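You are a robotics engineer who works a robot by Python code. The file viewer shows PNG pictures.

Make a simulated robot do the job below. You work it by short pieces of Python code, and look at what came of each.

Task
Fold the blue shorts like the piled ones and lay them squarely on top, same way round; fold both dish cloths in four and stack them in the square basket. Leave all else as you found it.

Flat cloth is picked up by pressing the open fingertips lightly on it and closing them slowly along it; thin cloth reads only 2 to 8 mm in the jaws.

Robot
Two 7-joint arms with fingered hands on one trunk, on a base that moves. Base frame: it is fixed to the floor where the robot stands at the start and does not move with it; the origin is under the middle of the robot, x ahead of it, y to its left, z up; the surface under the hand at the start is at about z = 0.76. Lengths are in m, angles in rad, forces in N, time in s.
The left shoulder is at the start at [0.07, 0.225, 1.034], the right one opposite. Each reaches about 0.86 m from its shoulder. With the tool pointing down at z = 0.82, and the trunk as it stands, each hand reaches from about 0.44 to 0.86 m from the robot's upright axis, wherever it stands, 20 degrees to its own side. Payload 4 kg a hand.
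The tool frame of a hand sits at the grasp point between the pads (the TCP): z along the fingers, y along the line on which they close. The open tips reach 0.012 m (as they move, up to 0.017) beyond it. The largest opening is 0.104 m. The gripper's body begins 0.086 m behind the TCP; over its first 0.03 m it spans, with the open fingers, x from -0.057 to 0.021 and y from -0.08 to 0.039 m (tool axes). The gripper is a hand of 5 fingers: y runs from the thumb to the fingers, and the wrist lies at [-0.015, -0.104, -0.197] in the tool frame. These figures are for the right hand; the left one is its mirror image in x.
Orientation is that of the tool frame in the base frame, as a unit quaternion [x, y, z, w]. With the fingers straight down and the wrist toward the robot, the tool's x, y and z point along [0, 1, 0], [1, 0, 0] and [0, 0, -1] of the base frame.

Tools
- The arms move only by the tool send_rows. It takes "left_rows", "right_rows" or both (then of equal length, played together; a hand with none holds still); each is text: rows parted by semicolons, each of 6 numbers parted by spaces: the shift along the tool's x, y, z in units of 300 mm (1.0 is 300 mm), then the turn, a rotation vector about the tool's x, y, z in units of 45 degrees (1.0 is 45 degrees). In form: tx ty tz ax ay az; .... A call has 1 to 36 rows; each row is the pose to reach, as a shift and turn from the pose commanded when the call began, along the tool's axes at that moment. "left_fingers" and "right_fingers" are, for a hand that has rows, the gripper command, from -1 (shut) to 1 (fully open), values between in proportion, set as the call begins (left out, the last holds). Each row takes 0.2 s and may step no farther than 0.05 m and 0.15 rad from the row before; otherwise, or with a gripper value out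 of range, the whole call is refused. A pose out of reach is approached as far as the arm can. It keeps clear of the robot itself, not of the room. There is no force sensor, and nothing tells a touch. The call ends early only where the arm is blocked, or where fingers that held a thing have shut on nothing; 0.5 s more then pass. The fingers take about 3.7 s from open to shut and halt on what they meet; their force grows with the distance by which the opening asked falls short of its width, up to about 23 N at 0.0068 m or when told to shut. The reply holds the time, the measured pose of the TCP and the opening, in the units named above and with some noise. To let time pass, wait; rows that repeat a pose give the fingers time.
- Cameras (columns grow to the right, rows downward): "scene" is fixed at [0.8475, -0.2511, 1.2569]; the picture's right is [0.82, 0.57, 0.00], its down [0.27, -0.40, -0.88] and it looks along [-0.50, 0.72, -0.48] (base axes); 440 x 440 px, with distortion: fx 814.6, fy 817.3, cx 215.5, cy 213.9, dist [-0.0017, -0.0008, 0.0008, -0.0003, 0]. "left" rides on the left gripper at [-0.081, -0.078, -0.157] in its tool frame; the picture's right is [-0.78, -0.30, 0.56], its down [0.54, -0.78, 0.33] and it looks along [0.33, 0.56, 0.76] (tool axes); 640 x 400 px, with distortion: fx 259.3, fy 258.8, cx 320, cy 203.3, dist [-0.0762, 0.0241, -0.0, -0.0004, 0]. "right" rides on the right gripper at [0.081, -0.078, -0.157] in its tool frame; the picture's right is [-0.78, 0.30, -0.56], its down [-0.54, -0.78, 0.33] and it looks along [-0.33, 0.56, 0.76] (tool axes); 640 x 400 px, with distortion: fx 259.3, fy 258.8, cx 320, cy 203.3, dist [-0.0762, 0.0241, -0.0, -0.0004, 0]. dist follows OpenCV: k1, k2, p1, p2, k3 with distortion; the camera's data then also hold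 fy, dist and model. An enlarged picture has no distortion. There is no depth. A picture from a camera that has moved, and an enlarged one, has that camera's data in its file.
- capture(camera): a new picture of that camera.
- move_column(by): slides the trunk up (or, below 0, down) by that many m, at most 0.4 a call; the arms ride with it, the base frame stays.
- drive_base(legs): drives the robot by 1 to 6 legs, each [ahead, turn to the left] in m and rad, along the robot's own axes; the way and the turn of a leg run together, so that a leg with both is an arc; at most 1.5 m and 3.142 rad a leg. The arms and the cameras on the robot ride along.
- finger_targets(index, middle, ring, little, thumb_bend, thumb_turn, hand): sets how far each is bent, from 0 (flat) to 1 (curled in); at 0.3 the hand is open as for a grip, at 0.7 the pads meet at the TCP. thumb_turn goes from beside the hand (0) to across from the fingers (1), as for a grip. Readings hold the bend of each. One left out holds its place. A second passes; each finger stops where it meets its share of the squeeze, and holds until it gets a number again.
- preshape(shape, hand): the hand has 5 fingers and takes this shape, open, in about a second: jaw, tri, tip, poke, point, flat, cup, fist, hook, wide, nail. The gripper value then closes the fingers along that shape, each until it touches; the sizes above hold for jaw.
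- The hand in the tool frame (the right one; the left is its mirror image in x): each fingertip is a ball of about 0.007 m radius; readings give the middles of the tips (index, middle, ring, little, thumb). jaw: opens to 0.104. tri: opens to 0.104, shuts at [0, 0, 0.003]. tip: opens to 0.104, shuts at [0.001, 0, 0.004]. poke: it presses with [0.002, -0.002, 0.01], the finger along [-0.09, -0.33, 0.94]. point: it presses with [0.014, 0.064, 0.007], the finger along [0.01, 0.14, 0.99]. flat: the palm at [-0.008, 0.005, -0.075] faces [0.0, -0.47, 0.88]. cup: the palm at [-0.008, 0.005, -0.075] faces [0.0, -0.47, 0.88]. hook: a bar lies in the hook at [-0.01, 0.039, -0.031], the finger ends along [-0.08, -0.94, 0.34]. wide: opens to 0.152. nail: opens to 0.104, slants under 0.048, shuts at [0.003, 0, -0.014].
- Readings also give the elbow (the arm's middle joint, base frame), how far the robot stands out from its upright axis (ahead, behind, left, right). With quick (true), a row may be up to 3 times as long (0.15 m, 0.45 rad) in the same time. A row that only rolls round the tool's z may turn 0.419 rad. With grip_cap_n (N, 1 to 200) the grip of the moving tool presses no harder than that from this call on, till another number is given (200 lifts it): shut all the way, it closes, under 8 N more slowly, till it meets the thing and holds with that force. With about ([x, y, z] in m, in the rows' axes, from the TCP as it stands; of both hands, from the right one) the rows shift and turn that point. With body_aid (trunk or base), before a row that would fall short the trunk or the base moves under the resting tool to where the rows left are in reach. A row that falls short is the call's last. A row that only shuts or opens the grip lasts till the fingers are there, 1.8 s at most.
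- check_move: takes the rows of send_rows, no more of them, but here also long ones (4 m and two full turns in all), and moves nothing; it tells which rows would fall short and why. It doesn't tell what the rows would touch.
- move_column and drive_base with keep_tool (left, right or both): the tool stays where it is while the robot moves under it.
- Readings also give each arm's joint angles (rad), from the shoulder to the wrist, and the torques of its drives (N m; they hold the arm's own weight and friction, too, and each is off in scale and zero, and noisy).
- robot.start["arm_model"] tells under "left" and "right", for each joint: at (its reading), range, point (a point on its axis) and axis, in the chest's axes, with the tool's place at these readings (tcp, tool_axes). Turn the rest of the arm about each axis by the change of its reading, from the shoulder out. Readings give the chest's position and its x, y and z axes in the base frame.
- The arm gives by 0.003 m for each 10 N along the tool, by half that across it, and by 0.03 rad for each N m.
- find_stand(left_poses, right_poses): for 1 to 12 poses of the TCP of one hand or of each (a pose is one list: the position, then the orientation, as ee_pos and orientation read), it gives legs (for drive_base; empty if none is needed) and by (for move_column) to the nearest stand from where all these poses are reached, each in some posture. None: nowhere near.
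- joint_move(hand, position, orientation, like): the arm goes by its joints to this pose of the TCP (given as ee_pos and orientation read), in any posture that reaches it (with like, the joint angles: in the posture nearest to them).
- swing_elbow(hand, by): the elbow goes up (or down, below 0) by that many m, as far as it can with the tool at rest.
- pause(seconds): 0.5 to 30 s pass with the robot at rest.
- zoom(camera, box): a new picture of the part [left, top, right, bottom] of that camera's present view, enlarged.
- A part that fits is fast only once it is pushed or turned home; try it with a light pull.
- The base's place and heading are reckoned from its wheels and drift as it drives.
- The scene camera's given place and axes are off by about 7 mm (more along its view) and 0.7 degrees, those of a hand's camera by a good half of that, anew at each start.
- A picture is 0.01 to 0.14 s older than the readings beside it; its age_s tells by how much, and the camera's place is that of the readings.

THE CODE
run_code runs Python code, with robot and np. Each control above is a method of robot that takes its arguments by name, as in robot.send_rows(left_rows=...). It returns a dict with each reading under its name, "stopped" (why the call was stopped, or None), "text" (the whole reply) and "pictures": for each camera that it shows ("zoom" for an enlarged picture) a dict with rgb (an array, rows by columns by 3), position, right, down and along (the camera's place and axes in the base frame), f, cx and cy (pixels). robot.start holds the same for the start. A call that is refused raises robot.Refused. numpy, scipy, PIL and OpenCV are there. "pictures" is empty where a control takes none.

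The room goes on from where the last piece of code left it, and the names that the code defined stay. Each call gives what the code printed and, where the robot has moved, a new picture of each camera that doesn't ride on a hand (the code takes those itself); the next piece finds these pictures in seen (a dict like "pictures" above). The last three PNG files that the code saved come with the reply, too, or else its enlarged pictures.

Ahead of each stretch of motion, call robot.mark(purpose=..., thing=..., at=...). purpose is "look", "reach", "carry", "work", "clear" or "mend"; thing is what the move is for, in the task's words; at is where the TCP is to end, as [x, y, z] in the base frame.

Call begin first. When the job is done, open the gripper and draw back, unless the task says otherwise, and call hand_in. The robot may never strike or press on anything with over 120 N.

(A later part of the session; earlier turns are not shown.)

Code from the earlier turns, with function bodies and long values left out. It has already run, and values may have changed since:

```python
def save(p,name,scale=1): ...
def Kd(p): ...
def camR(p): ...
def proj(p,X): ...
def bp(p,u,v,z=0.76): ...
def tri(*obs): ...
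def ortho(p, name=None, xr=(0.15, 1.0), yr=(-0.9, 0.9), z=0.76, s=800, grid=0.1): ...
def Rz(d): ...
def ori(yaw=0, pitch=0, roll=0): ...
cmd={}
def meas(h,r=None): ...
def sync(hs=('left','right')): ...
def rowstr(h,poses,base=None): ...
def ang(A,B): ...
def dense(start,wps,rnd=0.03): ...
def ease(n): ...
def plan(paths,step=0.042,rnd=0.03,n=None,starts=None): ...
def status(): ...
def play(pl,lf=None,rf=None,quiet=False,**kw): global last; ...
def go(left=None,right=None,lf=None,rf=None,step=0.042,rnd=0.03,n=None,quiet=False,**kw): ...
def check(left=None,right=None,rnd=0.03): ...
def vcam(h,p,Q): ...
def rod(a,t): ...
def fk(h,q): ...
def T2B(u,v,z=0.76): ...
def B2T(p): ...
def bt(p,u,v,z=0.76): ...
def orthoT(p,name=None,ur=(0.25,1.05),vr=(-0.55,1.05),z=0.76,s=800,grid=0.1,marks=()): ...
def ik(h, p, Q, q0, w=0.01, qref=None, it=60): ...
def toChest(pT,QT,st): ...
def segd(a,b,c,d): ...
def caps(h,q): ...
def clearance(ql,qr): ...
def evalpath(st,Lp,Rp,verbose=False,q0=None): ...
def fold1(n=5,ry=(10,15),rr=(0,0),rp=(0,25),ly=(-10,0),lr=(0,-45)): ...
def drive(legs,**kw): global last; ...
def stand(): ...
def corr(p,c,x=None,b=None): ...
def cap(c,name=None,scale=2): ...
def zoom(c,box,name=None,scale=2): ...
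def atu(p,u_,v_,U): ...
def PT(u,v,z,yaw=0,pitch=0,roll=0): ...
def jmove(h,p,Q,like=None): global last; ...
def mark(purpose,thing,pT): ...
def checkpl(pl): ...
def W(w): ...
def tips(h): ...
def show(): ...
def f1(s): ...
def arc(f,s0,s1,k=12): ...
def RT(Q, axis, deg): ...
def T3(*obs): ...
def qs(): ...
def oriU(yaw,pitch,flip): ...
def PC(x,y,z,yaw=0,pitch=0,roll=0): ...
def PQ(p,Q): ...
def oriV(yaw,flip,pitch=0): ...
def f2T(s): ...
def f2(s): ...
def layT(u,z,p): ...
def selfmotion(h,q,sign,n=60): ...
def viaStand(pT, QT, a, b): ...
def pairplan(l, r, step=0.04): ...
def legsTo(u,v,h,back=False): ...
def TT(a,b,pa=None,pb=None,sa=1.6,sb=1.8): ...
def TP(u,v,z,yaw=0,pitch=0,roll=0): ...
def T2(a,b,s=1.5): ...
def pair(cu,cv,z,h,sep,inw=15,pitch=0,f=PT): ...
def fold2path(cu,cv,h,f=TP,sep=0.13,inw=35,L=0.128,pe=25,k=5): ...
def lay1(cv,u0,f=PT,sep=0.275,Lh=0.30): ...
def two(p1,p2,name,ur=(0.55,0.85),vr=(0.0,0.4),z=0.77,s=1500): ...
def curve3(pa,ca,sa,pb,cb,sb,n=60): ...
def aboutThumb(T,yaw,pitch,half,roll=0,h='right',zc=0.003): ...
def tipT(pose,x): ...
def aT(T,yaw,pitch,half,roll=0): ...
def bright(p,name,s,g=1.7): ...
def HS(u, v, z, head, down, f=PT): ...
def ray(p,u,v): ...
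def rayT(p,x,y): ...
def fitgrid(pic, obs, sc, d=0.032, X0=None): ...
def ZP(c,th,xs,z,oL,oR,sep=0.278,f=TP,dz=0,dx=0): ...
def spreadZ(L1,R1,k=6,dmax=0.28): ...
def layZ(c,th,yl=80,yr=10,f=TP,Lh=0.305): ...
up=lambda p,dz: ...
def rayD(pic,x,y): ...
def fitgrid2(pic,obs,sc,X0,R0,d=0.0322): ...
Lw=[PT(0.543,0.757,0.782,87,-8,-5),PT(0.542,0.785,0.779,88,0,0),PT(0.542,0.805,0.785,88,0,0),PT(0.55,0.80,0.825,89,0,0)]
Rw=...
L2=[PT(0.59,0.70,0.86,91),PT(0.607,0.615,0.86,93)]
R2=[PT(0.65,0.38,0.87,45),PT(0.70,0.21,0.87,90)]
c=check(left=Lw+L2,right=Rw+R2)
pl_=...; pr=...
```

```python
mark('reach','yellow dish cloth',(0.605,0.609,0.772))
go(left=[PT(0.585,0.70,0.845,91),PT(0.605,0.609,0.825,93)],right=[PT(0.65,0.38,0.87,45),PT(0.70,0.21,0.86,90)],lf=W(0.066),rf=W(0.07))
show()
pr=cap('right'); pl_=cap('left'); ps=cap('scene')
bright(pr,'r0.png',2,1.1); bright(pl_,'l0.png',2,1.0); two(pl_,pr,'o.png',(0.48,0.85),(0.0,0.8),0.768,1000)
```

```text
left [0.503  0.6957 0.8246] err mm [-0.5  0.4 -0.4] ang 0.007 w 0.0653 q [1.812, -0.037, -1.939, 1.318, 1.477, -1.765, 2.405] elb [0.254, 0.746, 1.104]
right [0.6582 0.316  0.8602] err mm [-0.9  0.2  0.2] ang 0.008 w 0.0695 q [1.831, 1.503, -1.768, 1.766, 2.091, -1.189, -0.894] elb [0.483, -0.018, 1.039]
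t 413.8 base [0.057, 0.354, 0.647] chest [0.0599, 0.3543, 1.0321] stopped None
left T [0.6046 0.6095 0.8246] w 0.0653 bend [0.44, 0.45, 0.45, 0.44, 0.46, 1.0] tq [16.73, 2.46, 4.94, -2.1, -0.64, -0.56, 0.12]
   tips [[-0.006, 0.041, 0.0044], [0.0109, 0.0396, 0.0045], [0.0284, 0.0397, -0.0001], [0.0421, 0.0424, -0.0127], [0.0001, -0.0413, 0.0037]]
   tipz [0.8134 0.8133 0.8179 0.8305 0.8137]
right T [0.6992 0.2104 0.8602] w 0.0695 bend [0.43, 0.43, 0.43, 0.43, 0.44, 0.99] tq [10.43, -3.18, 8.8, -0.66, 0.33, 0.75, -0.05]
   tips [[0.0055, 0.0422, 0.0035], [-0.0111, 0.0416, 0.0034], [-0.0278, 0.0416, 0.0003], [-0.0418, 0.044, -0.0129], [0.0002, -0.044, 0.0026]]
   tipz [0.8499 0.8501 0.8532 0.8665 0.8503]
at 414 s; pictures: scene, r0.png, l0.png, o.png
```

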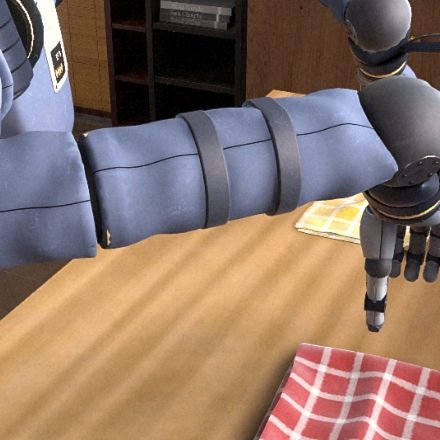

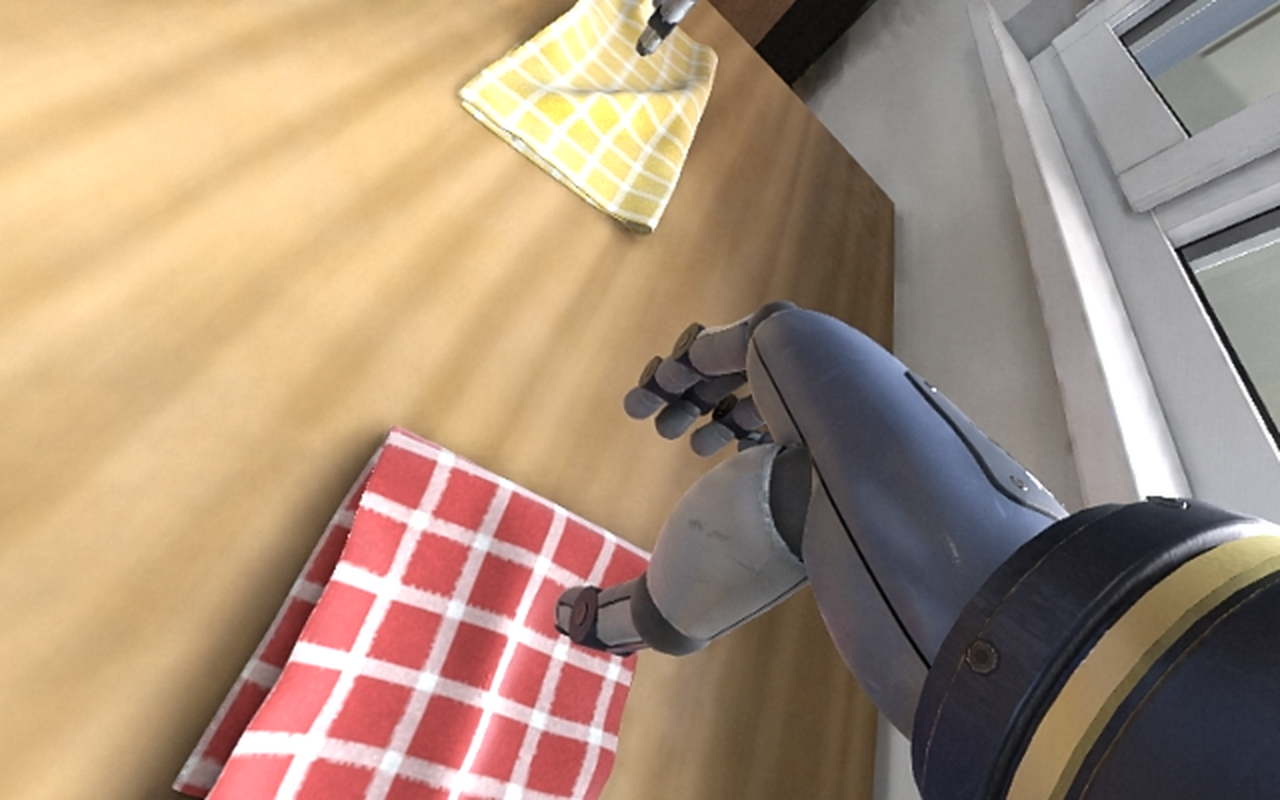

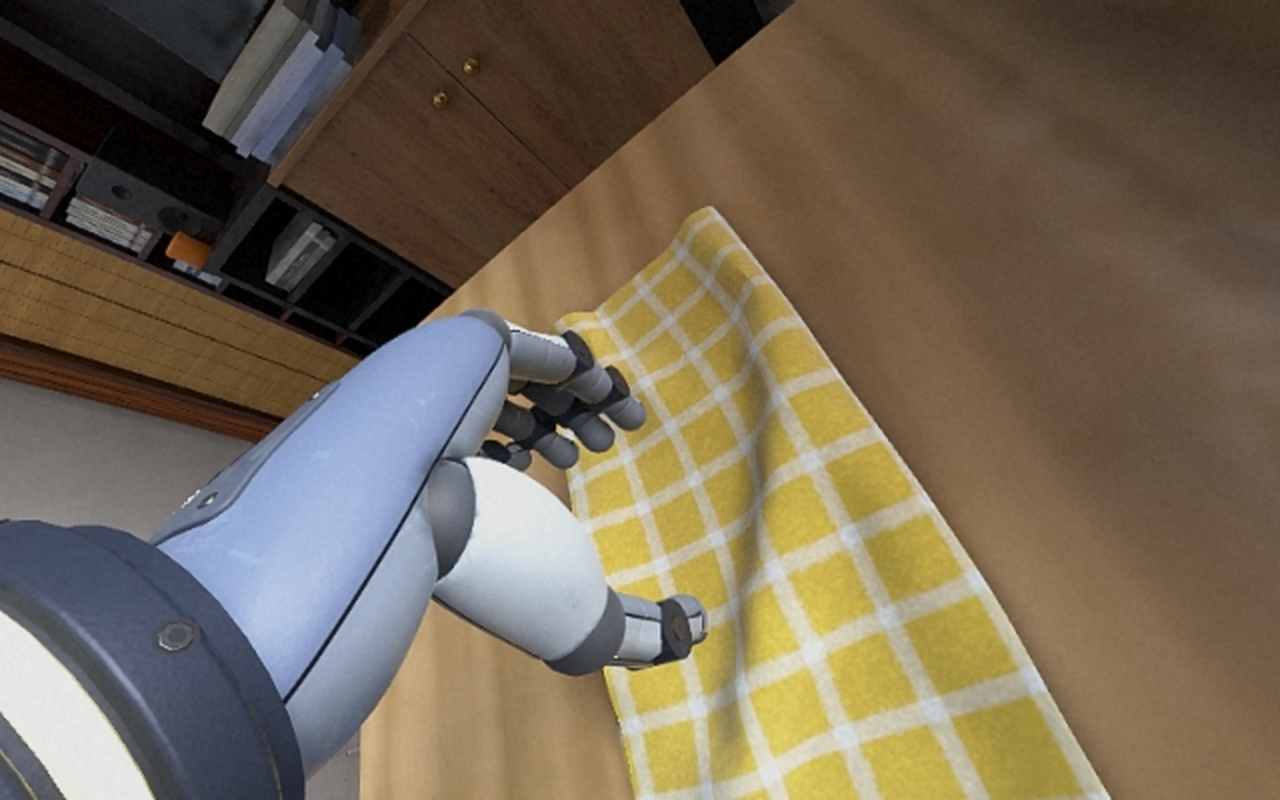

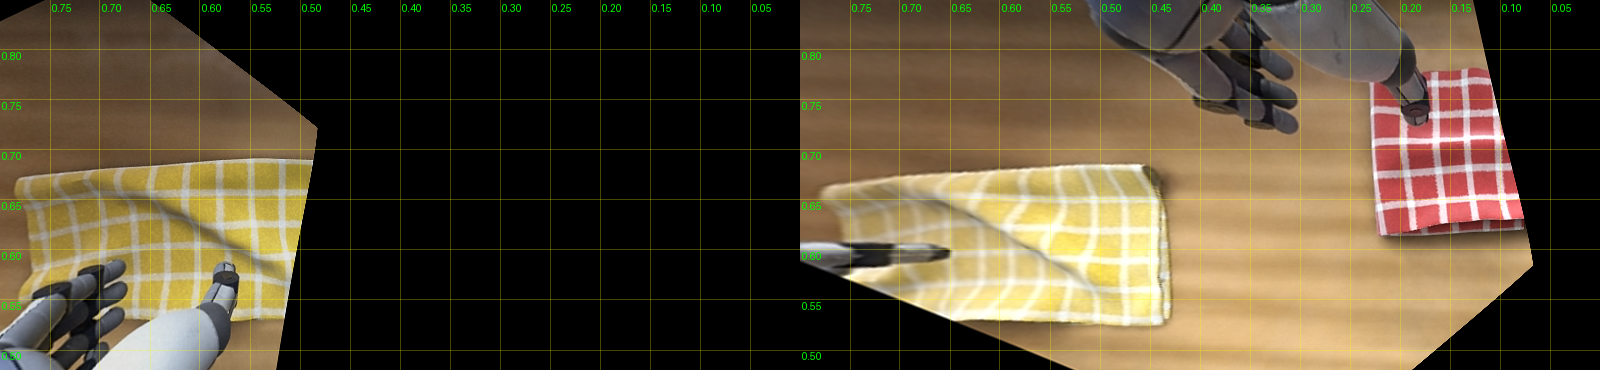

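```python
go(left=[PT(0.607,0.609,0.79,93),PT(0.607,0.609,0.7722,93)],step=0.018,quiet=True); show()
mark('work','yellow dish cloth',(0.607,0.609,0.772))
go(left=[cmd['left']],lf=W(0.03),n=6); show()
pl_=cap('left'); pr=cap('right')
bright(pl_,'l0.png',2,1.0); z1=zoom('right',[210,0,380,130]); bright(z1,'z0.png',1.6,0.95)
```

```text
left T [0.6066 0.6105 0.7732] w 0.0651 bend [0.44, 0.45, 0.45, 0.44, 0.46, 1.0] tq [15.36, 1.49, 3.97, -0.74, -0.27, -0.41, 0.12]
   tips [[-0.006, 0.041, 0.0044], [0.0109, 0.0396, 0.0045], [0.0284, 0.0397, -0.0001], [0.0421, 0.0424, -0.0127], [0.0001, -0.0413, 0.0037]]
   tipz [0.762  0.762  0.7666 0.7792 0.7622]
right T [0.6989 0.2109 0.8602] w 0.0695 bend [0.43, 0.43, 0.43, 0.43, 0.44, 0.99] tq [11.85, -3.24, 8.44, -0.74, 0.48, 0.65, -0.11]
   tips [[0.0055, 0.0422, 0.0035], [-0.0111, 0.0416, 0.0034], [-0.0278, 0.0416, 0.0003], [-0.0418, 0.044, -0.0129], [0.0002, -0.044, 0.0026]]
   tipz [0.8498 0.85   0.8531 0.8664 0.8504]
left [0.5044 0.6969 0.773 ] err mm [-1.1  1.3  0.8] ang 0.007 w 0.0214 q [1.651, -0.03, -1.881, 1.29, 1.312, -1.789, 2.419] elb [0.258, 0.752, 1.051]
right [0.6578 0.3164 0.8602] err mm [-1.3  0.6  0.2] ang 0.007 w 0.0695 q [1.833, 1.503, -1.766, 1.768, 2.087, -1.192, -0.888] elb [0.483, -0.018, 1.038]
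t 417.2 base [0.057, 0.354, 0.647] chest [0.0597, 0.3544, 1.0306] stopped None
left T [0.6061 0.6105 0.773 ] w 0.0214 bend [0.64, 0.62, 0.66, 0.66, 0.62, 1.0] tq [16.1, 0.87, 4.71, -1.17, -0.22, -0.42, 0.05]
   tips [[-0.0061, 0.0164, 0.0034], [0.0107, 0.0174, 0.0037], [0.0287, 0.0118, 0.0008], [0.0434, 0.0139, -0.0116], [0.0001, -0.0172, 0.0023]]
   tipz [0.7627 0.7624 0.7653 0.7777 0.7636]
right T [0.6988 0.2108 0.8602] w 0.0695 bend [0.43, 0.43, 0.43, 0.43, 0.44, 0.99] tq [10.96, -2.82, 8.64, -0.71, 0.46, 0.6, 0.03]
   tips [[0.0055, 0.0422, 0.0035], [-0.0111, 0.0416, 0.0034], [-0.0278, 0.0416, 0.0003], [-0.0418, 0.044, -0.0129], [0.0002, -0.044, 0.0026]]
   tipz [0.8498 0.85   0.8531 0.8664 0.8504]
at 417 s; pictures: scene, l0.png, z0.png
```

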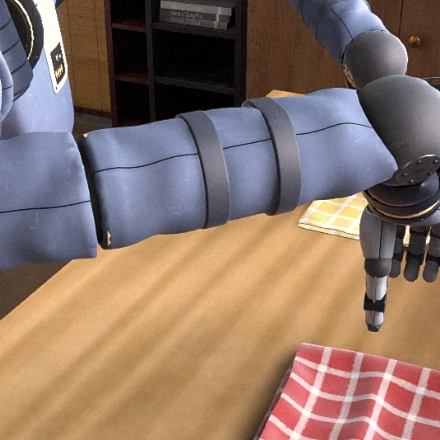

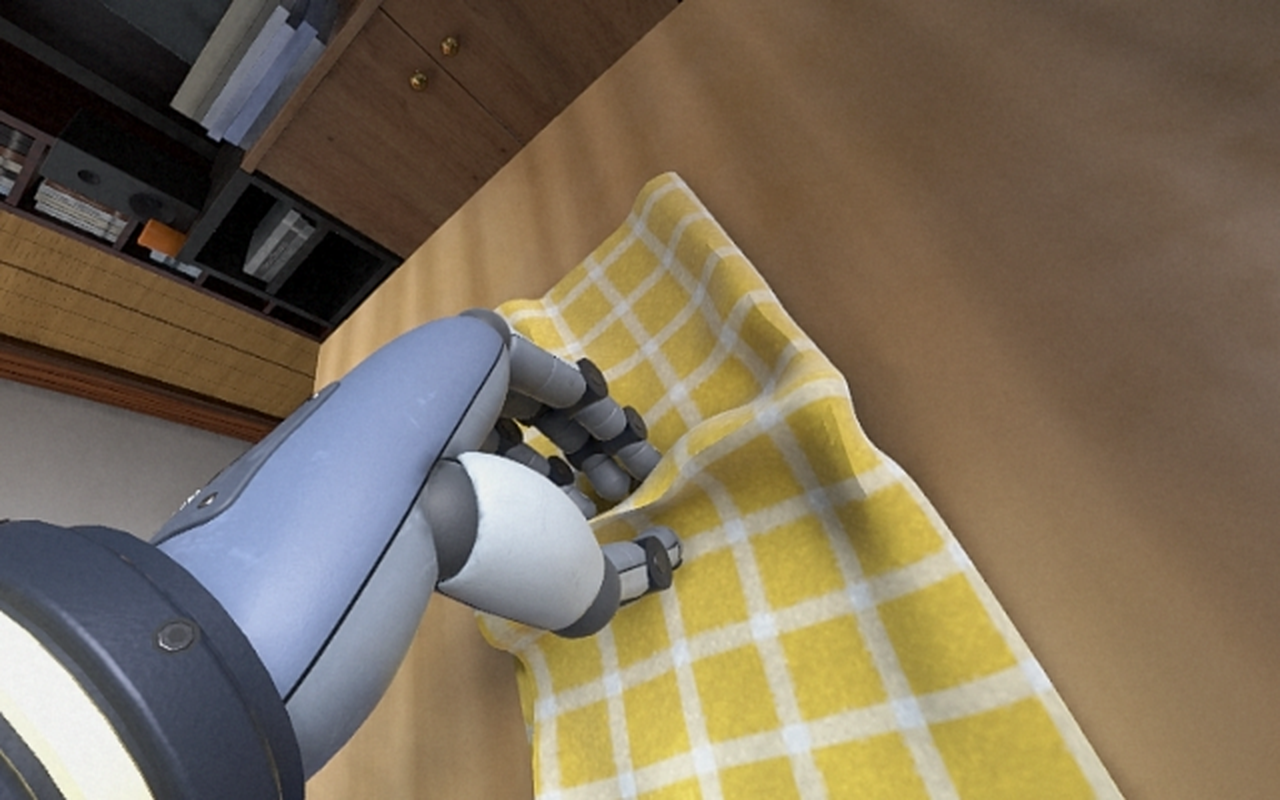

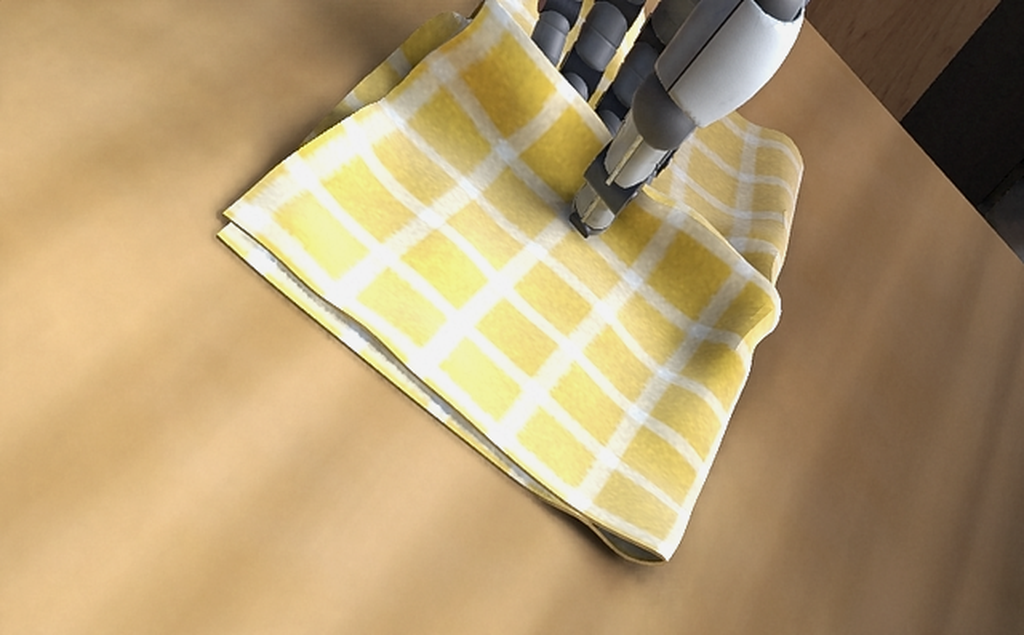

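```python
two(pl_,z1,'o.png',(0.48,0.74),(0.42,0.83),0.766,2000)
print('A',bt(z1,224/1.6,214/1.6,0.768),'C',bt(z1,217/1.6,236/1.6,0.763),'creaseR',bt(z1,665/1.6,560/1.6,0.766),'creaseL',bt(pl_,672/2,172/2,0.773),T3((pl_,672/2,172/2),(z1,797/1.6,150/1.6)))
z2=zoom('left',[220,130,480,350]); bright(z2,'z1.png',2,1.1)
```

```text
A [0.5256 0.4494 0.768 ] C [0.5268 0.4462 0.763 ] creaseR [0.6865 0.4628 0.766 ] creaseL [0.6705 0.7518 0.773 ] (array([0.6635, 0.7783, 0.7571]), np.float64(0.0053))
at 417 s; pictures: o.png, z1.png
```

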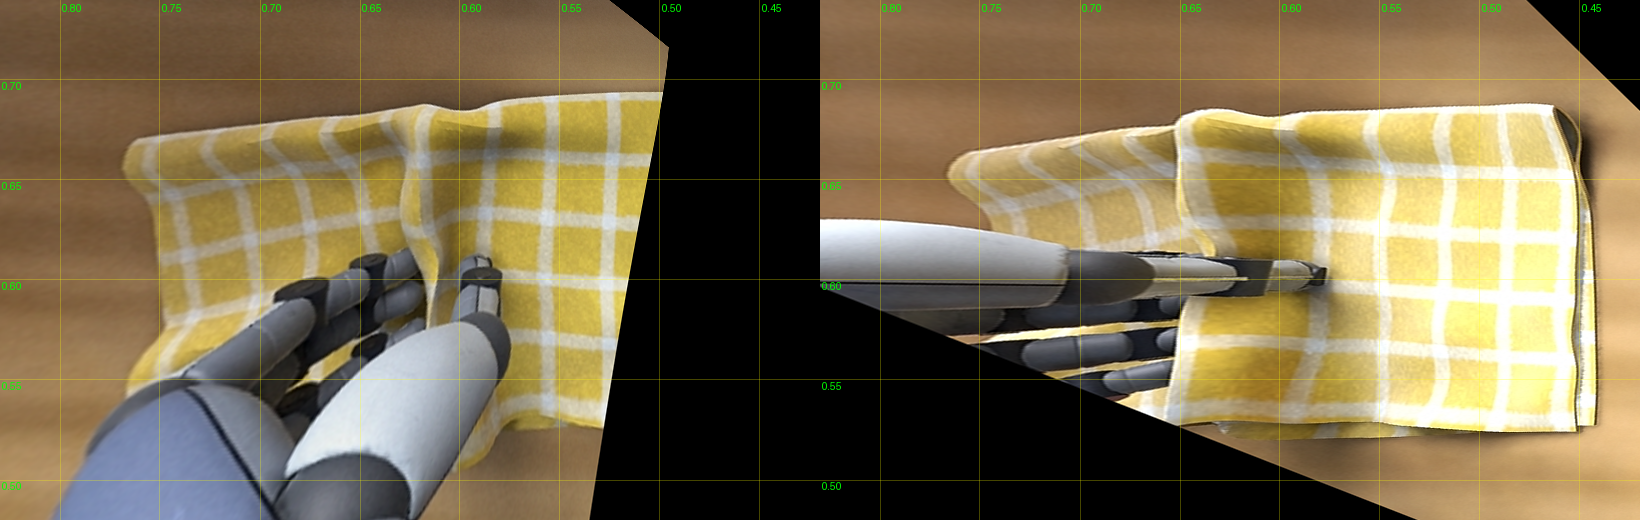

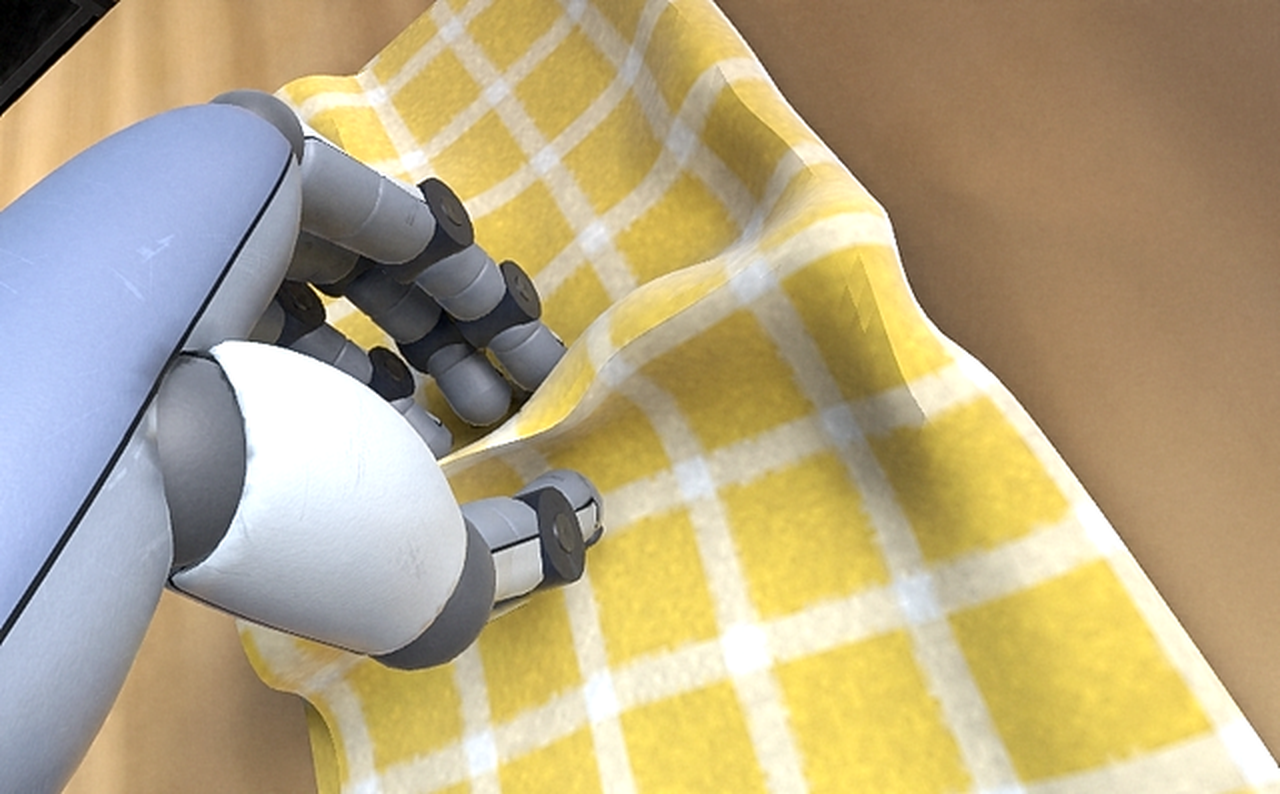

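```python
mark('mend','yellow dish cloth',(0.607,0.602,0.772))
go(left=[PT(0.607,0.609,0.7742,93,-6)],n=2,quiet=True)
go(left=[PT(0.6073,0.6015,0.7752,93,-6)],lf=W(0.037),n=3,quiet=True); show()
go(left=[PT(0.6073,0.6015,0.7714,93,3)],n=3,quiet=True); show(); print(tips('left'))
pl_=cap('left'); z1=zoom('right',[210,0,380,130]); two(pl_,z1,'o.png',(0.48,0.74),(0.42,0.83),0.766,2000)
z2=zoom('left',[220,130,480,350]); bright(z2,'z1.png',2,1.1)
```

```text
left T [0.6064 0.6026 0.777 ] w 0.0381 bend [0.52, 0.55, 0.56, 0.56, 0.56, 1.0] tq [15.22, -0.03, 4.97, -0.68, -0.14, -0.14, 0.05]
   tips [[-0.0056, 0.0301, 0.0051], [0.0111, 0.0266, 0.0039], [0.0276, 0.0254, 0.0007], [0.0424, 0.0272, -0.0116], [-0.0003, -0.0265, 0.0031]]
   tipz [0.7619 0.7635 0.7668 0.7788 0.7696]
right T [0.6987 0.2108 0.8603] w 0.0695 bend [0.43, 0.43, 0.43, 0.43, 0.44, 0.99] tq [11.24, -3.56, 8.49, -1.04, 0.48, 0.63, 0.01]
   tips [[0.0055, 0.0422, 0.0035], [-0.0111, 0.0416, 0.0034], [-0.0278, 0.0416, 0.0003], [-0.0418, 0.044, -0.0129], [0.0002, -0.044, 0.0026]]
   tipz [0.8499 0.8501 0.8533 0.8665 0.8505]
left T [0.6069 0.6022 0.7742] w 0.0364 bend [0.56, 0.56, 0.56, 0.56, 0.56, 1.0] tq [13.6, 1.89, 3.28, -0.34, -0.22, -0.45, -0.04]
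   tips [[-0.0057, 0.0247, 0.004], [0.0111, 0.0261, 0.0035], [0.0276, 0.0254, 0.0007], [0.0424, 0.0272, -0.0116], [-0.0003, -0.0265, 0.0031]]
   tipz [0.7644 0.765  0.7678 0.7802 0.7628]
right T [0.6985 0.2106 0.8601] w 0.0695 bend [0.43, 0.43, 0.43, 0.43, 0.44, 0.99] tq [10.64, -2.67, 8.71, -0.79, 0.43, 0.44, 0.14]
   tips [[0.0055, 0.0422, 0.0035], [-0.0111, 0.0416, 0.0034], [-0.0278, 0.0416, 0.0003], [-0.0418, 0.044, -0.0129], [0.0002, -0.044, 0.0026]]
   tipz [0.8497 0.8499 0.8531 0.8663 0.8503]
[[0.6112 0.6273 0.7714]
 [0.5944 0.6278 0.772 ]
 [0.578  0.6261 0.7748]
 [0.5632 0.6265 0.7872]
 [0.6086 0.5759 0.7698]]
at 420 s; pictures: scene, o.png, z1.png
```

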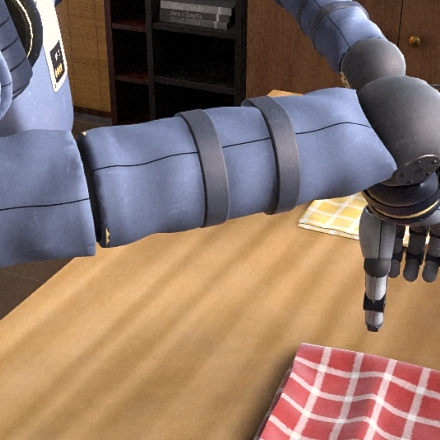

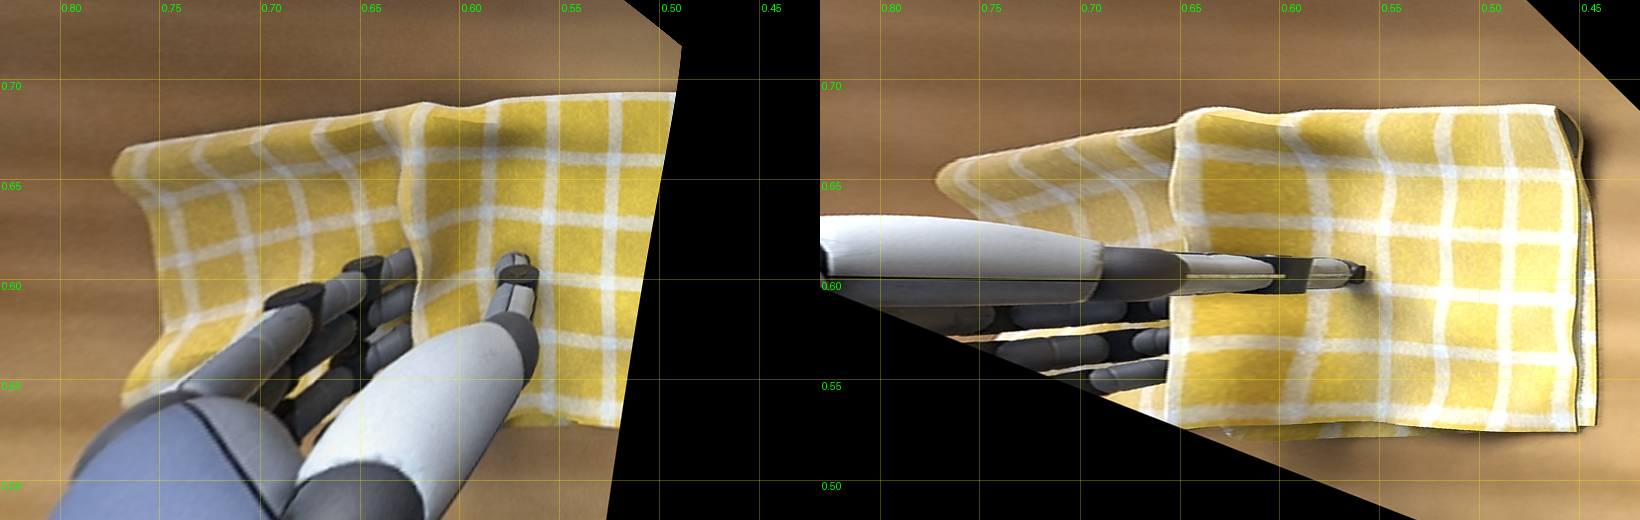

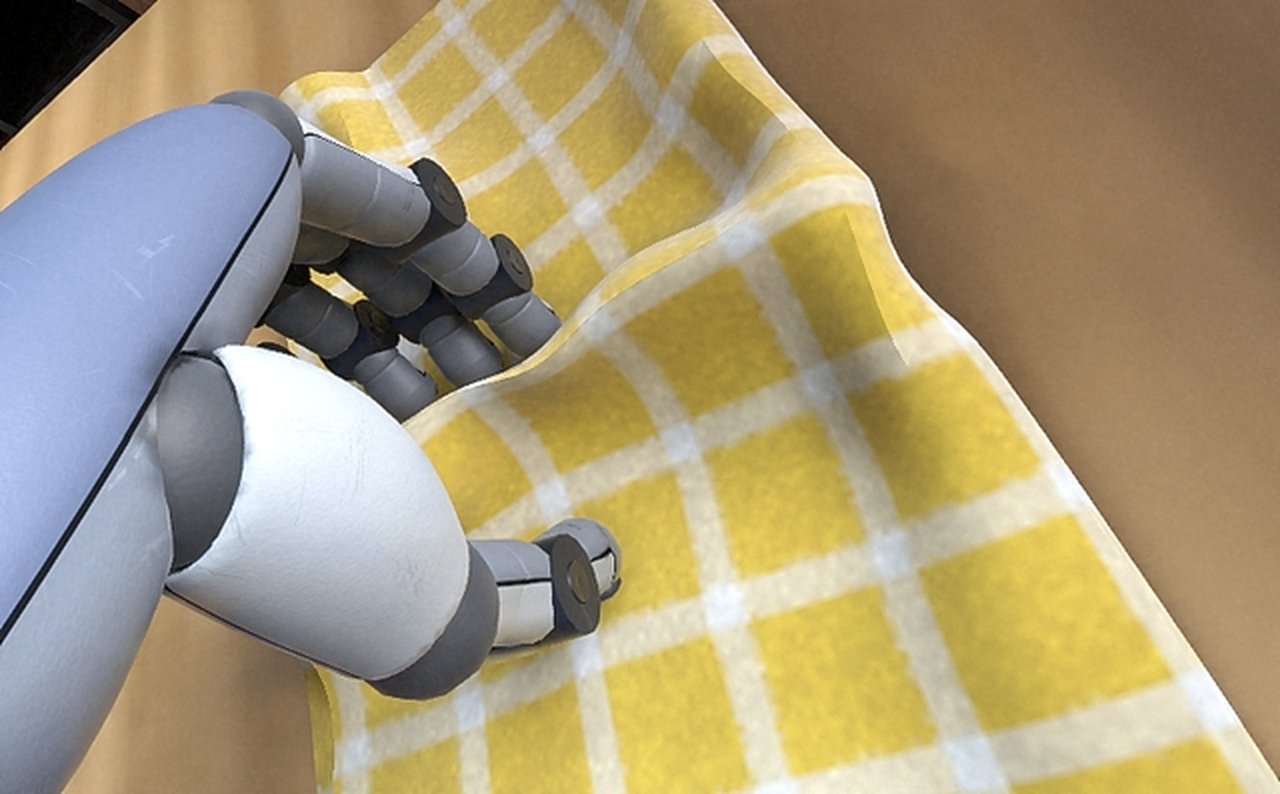

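```python
mark('work','yellow dish cloth',(0.606,0.619,0.772))
go(left=[PT(0.6065,0.619,0.772,93,2)],lf=-1,n=7,grip_cap_n=12); show(); print(tips('left'))
pl_=cap('left'); z1=zoom('right',[210,0,380,130]); two(pl_,z1,'o.png',(0.48,0.74),(0.42,0.83),0.766,2000)
z2=zoom('left',[220,130,480,350]); bright(z2,'z1.png',2,1.1); bright(z1,'z0.png',1.6,0.95)
```

```text
left [0.5025 0.7057 0.7736] err mm [-0.9  0.3  1.6] ang 0.003 w 0.0014 q [1.597, -0.012, -1.815, 1.288, 1.213, -1.859, 2.398] elb [0.256, 0.757, 1.035]
right [0.6578 0.3165 0.8603] err mm [-1.3  0.7  0.3] ang 0.007 w 0.0695 q [1.847, 1.503, -1.782, 1.768, 2.089, -1.189, -0.89] elb [0.483, -0.018, 1.039]
t 422.3 base [0.057, 0.354, 0.647] chest [0.0596, 0.3544, 1.0312] stopped None
left T [0.6056 0.6195 0.7736] w 0.0014 bend [0.71, 0.71, 0.71, 0.72, 0.65, 1.0] tq [14.11, 0.34, 4.0, -0.45, -0.09, -0.45, 0.06]
   tips [[-0.0061, 0.0021, 0.0039], [0.0117, 0.0023, 0.0033], [0.0279, 0.0027, 0.0004], [0.0435, 0.002, -0.0132], [0.0008, -0.0155, 0.003]]
   tipz [0.7628 0.7634 0.7664 0.78   0.763 ]
right T [0.6988 0.2109 0.8603] w 0.0695 bend [0.43, 0.43, 0.43, 0.43, 0.44, 0.99] tq [11.48, -3.32, 8.29, -1.09, 0.39, 0.6, -0.01]
   tips [[0.0055, 0.0422, 0.0035], [-0.0111, 0.0416, 0.0034], [-0.0278, 0.0416, 0.0003], [-0.0418, 0.044, -0.0129], [0.0002, -0.044, 0.0026]]
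   tipz [0.8499 0.8501 0.8532 0.8665 0.8505]
[[0.6116 0.622  0.7698]
 [0.5938 0.6213 0.7704]
 [0.5776 0.6207 0.7734]
 [0.5621 0.6187 0.787 ]
 [0.6056 0.6041 0.77  ]]
at 423 s; pictures: scene, o.png, z1.png, z0.png
```

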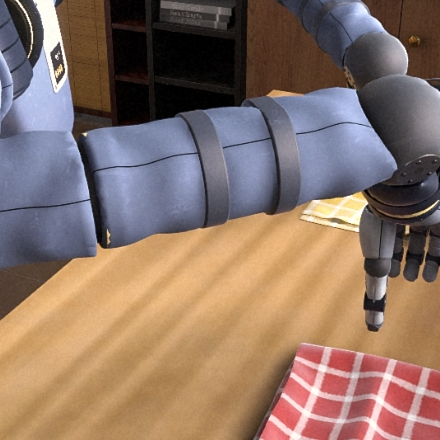

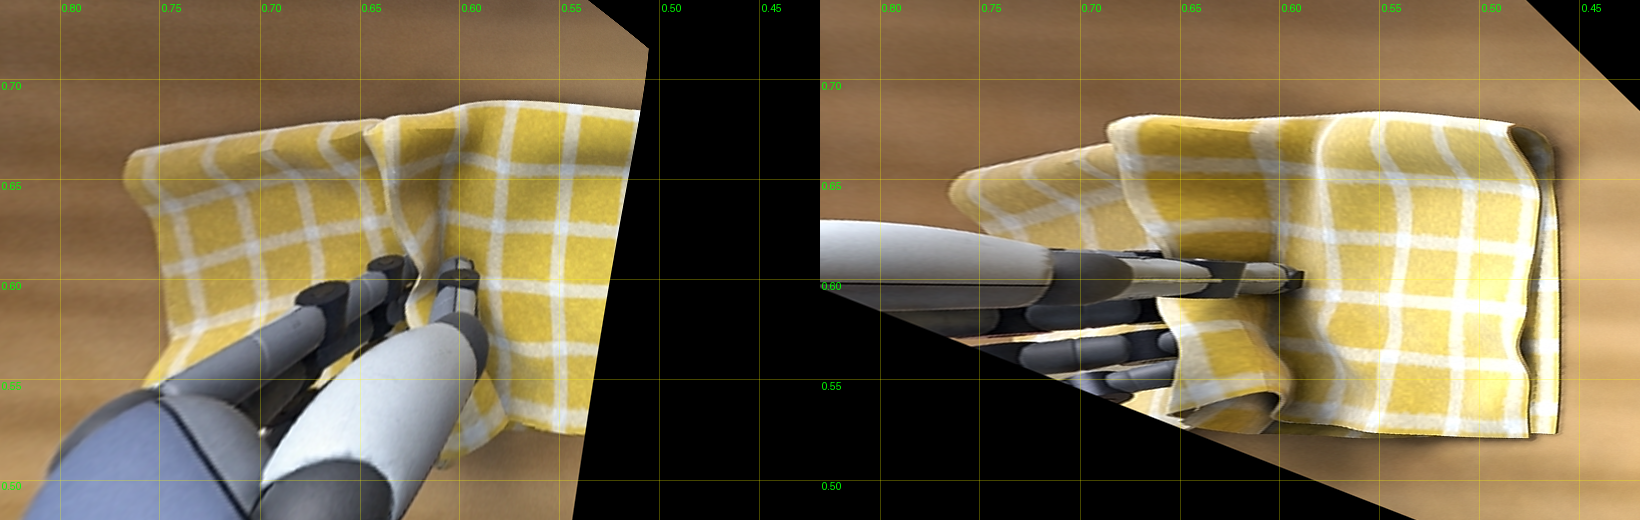

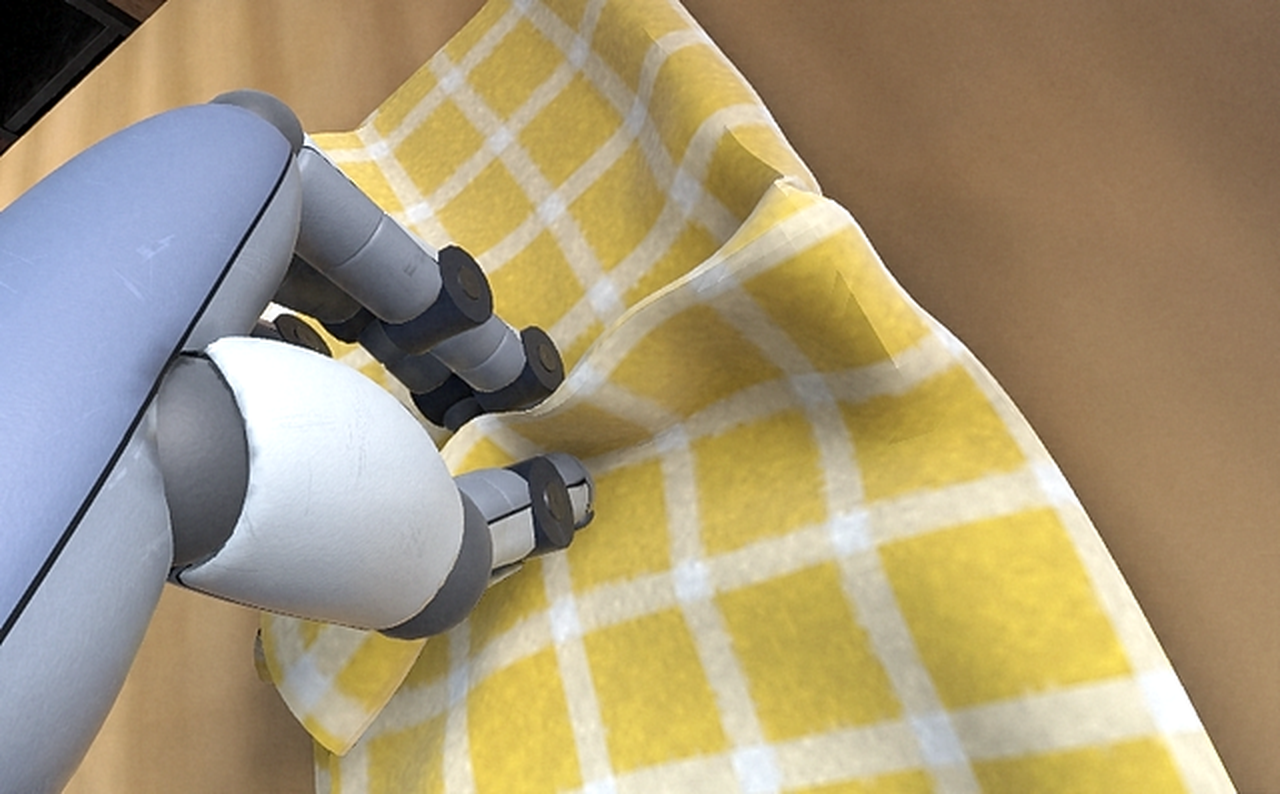

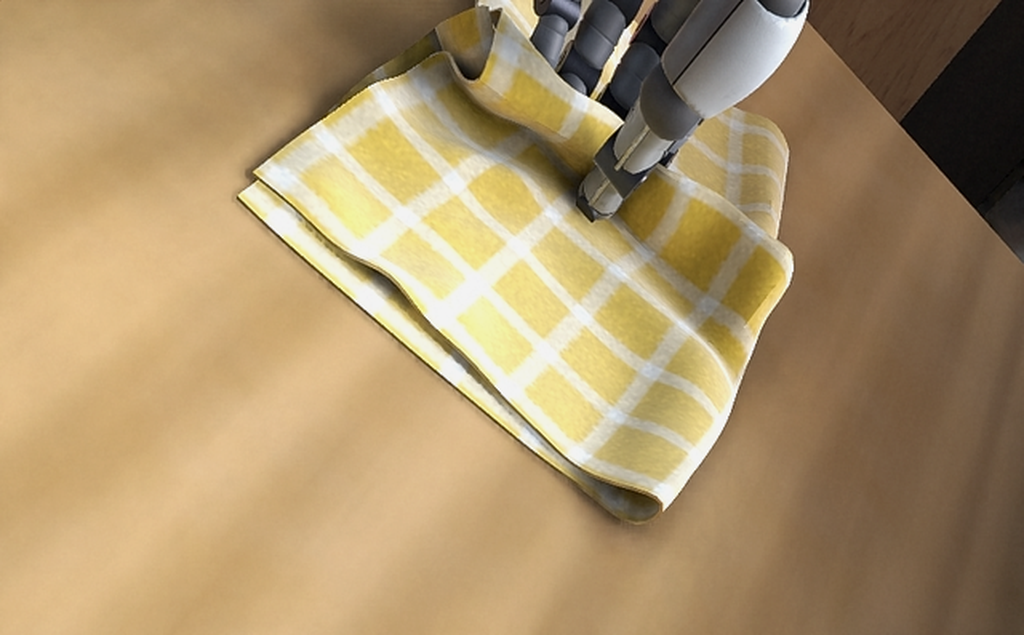

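```python
go(left=[PT(0.6065,0.617,0.779,93,1)],n=3,quiet=True); show()
go(left=[PT(0.6065,0.615,0.84,93,0)],step=0.018); show()
pl_=cap('left'); z1=zoom('right',[200,0,370,130]); bright(pl_,'l0.png',2,1.1); bright(z1,'z0.png',1.6,0.95)
```

```text
left T [0.6061 0.6179 0.7785] w 0.0 bend [0.7, 0.71, 0.72, 0.72, 0.68, 1.0] tq [17.63, 0.94, 5.28, -0.32, -0.52, -0.63, 0.12]
   tips [[-0.0056, 0.0025, 0.0031], [0.0109, 0.003, 0.0055], [0.0273, 0.0004, 0.0002], [0.0429, 0.0009, -0.0111], [0.0002, -0.0123, 0.0029]]
   tipz [0.7684 0.7661 0.7713 0.7826 0.7684]
right T [0.6989 0.2109 0.8602] w 0.0695 bend [0.43, 0.43, 0.43, 0.43, 0.44, 0.99] tq [11.84, -2.88, 8.47, -1.19, 0.4, 0.65, 0.02]
   tips [[0.0055, 0.0422, 0.0035], [-0.0111, 0.0416, 0.0034], [-0.0278, 0.0416, 0.0003], [-0.0418, 0.044, -0.0129], [0.0002, -0.044, 0.0026]]
   tipz [0.8498 0.85   0.8531 0.8664 0.8504]
left [0.5035 0.7018 0.8395] err mm [-0.6  0.4 -0.5] ang 0.003 w 0.0 q [1.777, -0.002, -1.84, 1.316, 1.403, -1.841, 2.375] elb [0.249, 0.756, 1.094]
right [0.6579 0.3163 0.8599] err mm [-1.2  0.5 -0.1] ang 0.007 w 0.0695 q [1.845, 1.503, -1.784, 1.768, 2.089, -1.187, -0.89] elb [0.483, -0.018, 1.039]
t 425.1 base [0.057, 0.354, 0.647] chest [0.06, 0.3543, 1.0319] stopped None
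left T [0.606  0.6155 0.8395] w 0.0 bend [0.7, 0.71, 0.72, 0.72, 0.68, 1.0] tq [17.2, 1.79, 4.6, -1.3, -0.51, -0.61, 0.1]
   tips [[-0.0056, 0.0025, 0.0031], [0.0109, 0.003, 0.0055], [0.0273, 0.0004, 0.0002], [0.0429, 0.0009, -0.0111], [0.0002, -0.0123, 0.0029]]
   tipz [0.8294 0.827  0.8323 0.8435 0.8296]
right T [0.6989 0.2107 0.8599] w 0.0695 bend [0.43, 0.43, 0.43, 0.43, 0.44, 0.99] tq [11.93, -2.81, 8.72, -0.75, 0.4, 0.6, -0.05]
   tips [[0.0055, 0.0422, 0.0035], [-0.0111, 0.0416, 0.0034], [-0.0278, 0.0416, 0.0003], [-0.0418, 0.044, -0.0129], [0.0002, -0.044, 0.0026]]
   tipz [0.8495 0.8497 0.8528 0.8661 0.8501]
at 425 s; pictures: scene, l0.png, z0.png
```

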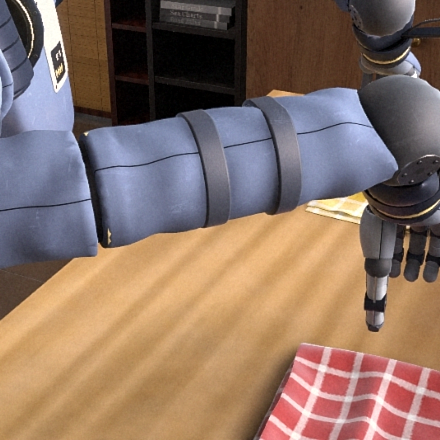

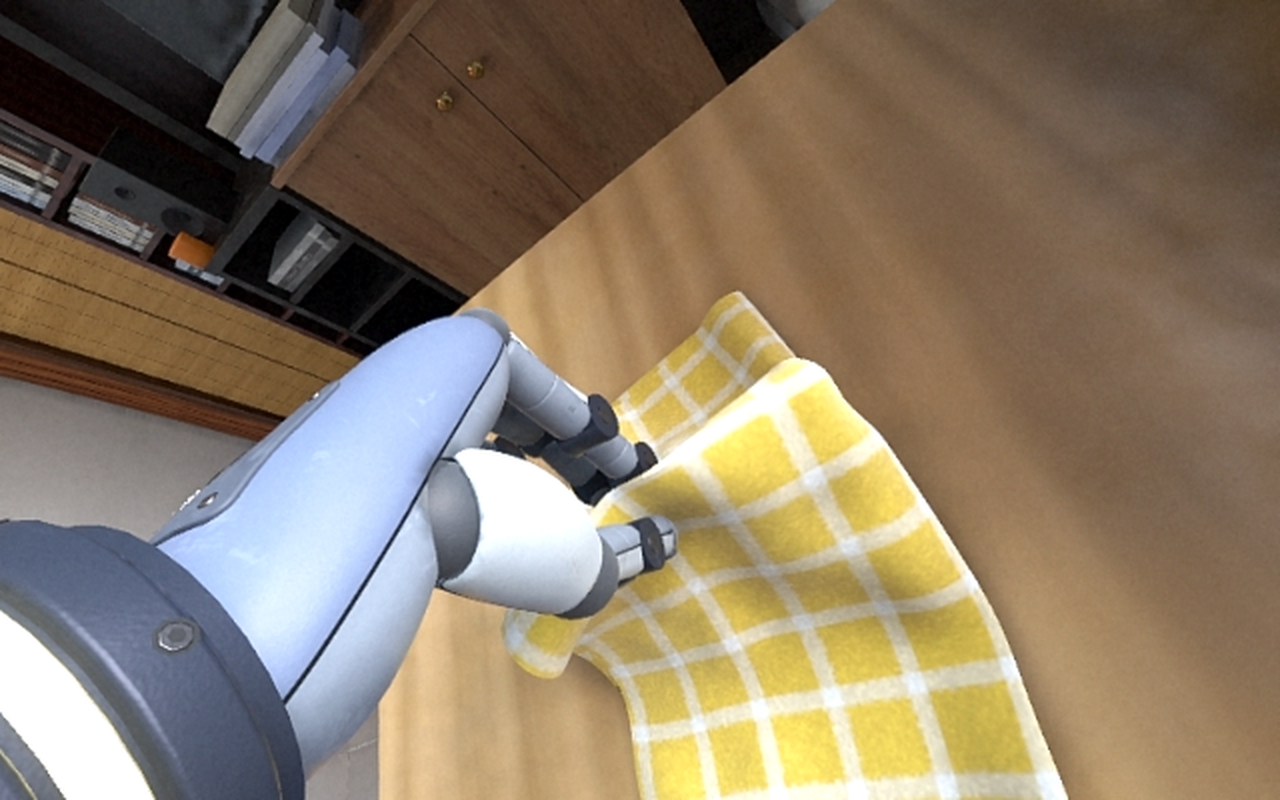

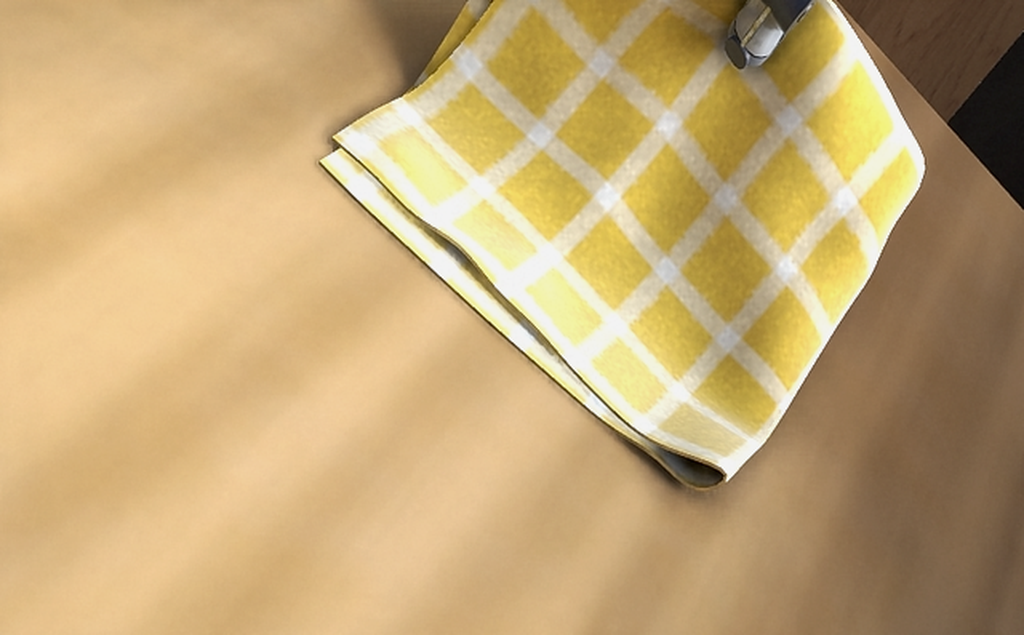

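```python
for P in [(0.68,0.50,0.93),(0.61,0.50,0.80),(0.76,0.50,0.80),(0.76,0.5,0.95),(0.60,0.5,0.95)]: print(P,np.round(proj(pr,T2B(*P))))
mark('work','yellow dish cloth',(0.68,0.52,0.945))
Lw=[PT(0.608,0.613,0.915,93),PT(0.68,0.52,0.945,80)]
c=check(left=Lw)
if 'every row is in reach' in c['text']:
    go(left=Lw,step=0.025)
    pl_=cap('left'); pr=cap('right'); bright(pl_,'l0.png',2,1.1); bright(pr,'r0.png',2,1.1)
```

```text
(0.68, 0.5, 0.93) [[413.  12.]]
(0.61, 0.5, 0.8) [[308.  52.]]
(0.76, 0.5, 0.8) [[380. 118.]]
(0.76, 0.5, 0.95) [[469.  49.]]
(0.6, 0.5, 0.95) [[377. -65.]]
every row is in reach
left fingertips at the last pose, as now bent (base frame): [[0.597, 0.622, 0.941], [0.58, 0.622, 0.94], [0.563, 0.62, 0.945], [0.548, 0.621, 0.957], [0.591, 0.607, 0.942]]
left [0.5906 0.6192 0.9453] err mm [-0.8  0.3  0.3] ang 0.004 w 0.0 q [1.855, -0.361, -1.635, 0.777, 1.269, -1.909, 1.909] elb [0.292, 0.644, 1.114]
right [0.6582 0.3162 0.8599] err mm [-0.9  0.4 -0.1] ang 0.007 w 0.0695 q [1.848, 1.501, -1.782, 1.768, 2.089, -1.192, -0.888] elb [0.483, -0.018, 1.038]
t 428.1 base [0.057, 0.354, 0.647] chest [0.0601, 0.3541, 1.0303] stopped None
at 428 s; pictures: scene, l0.png, r0.png
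```

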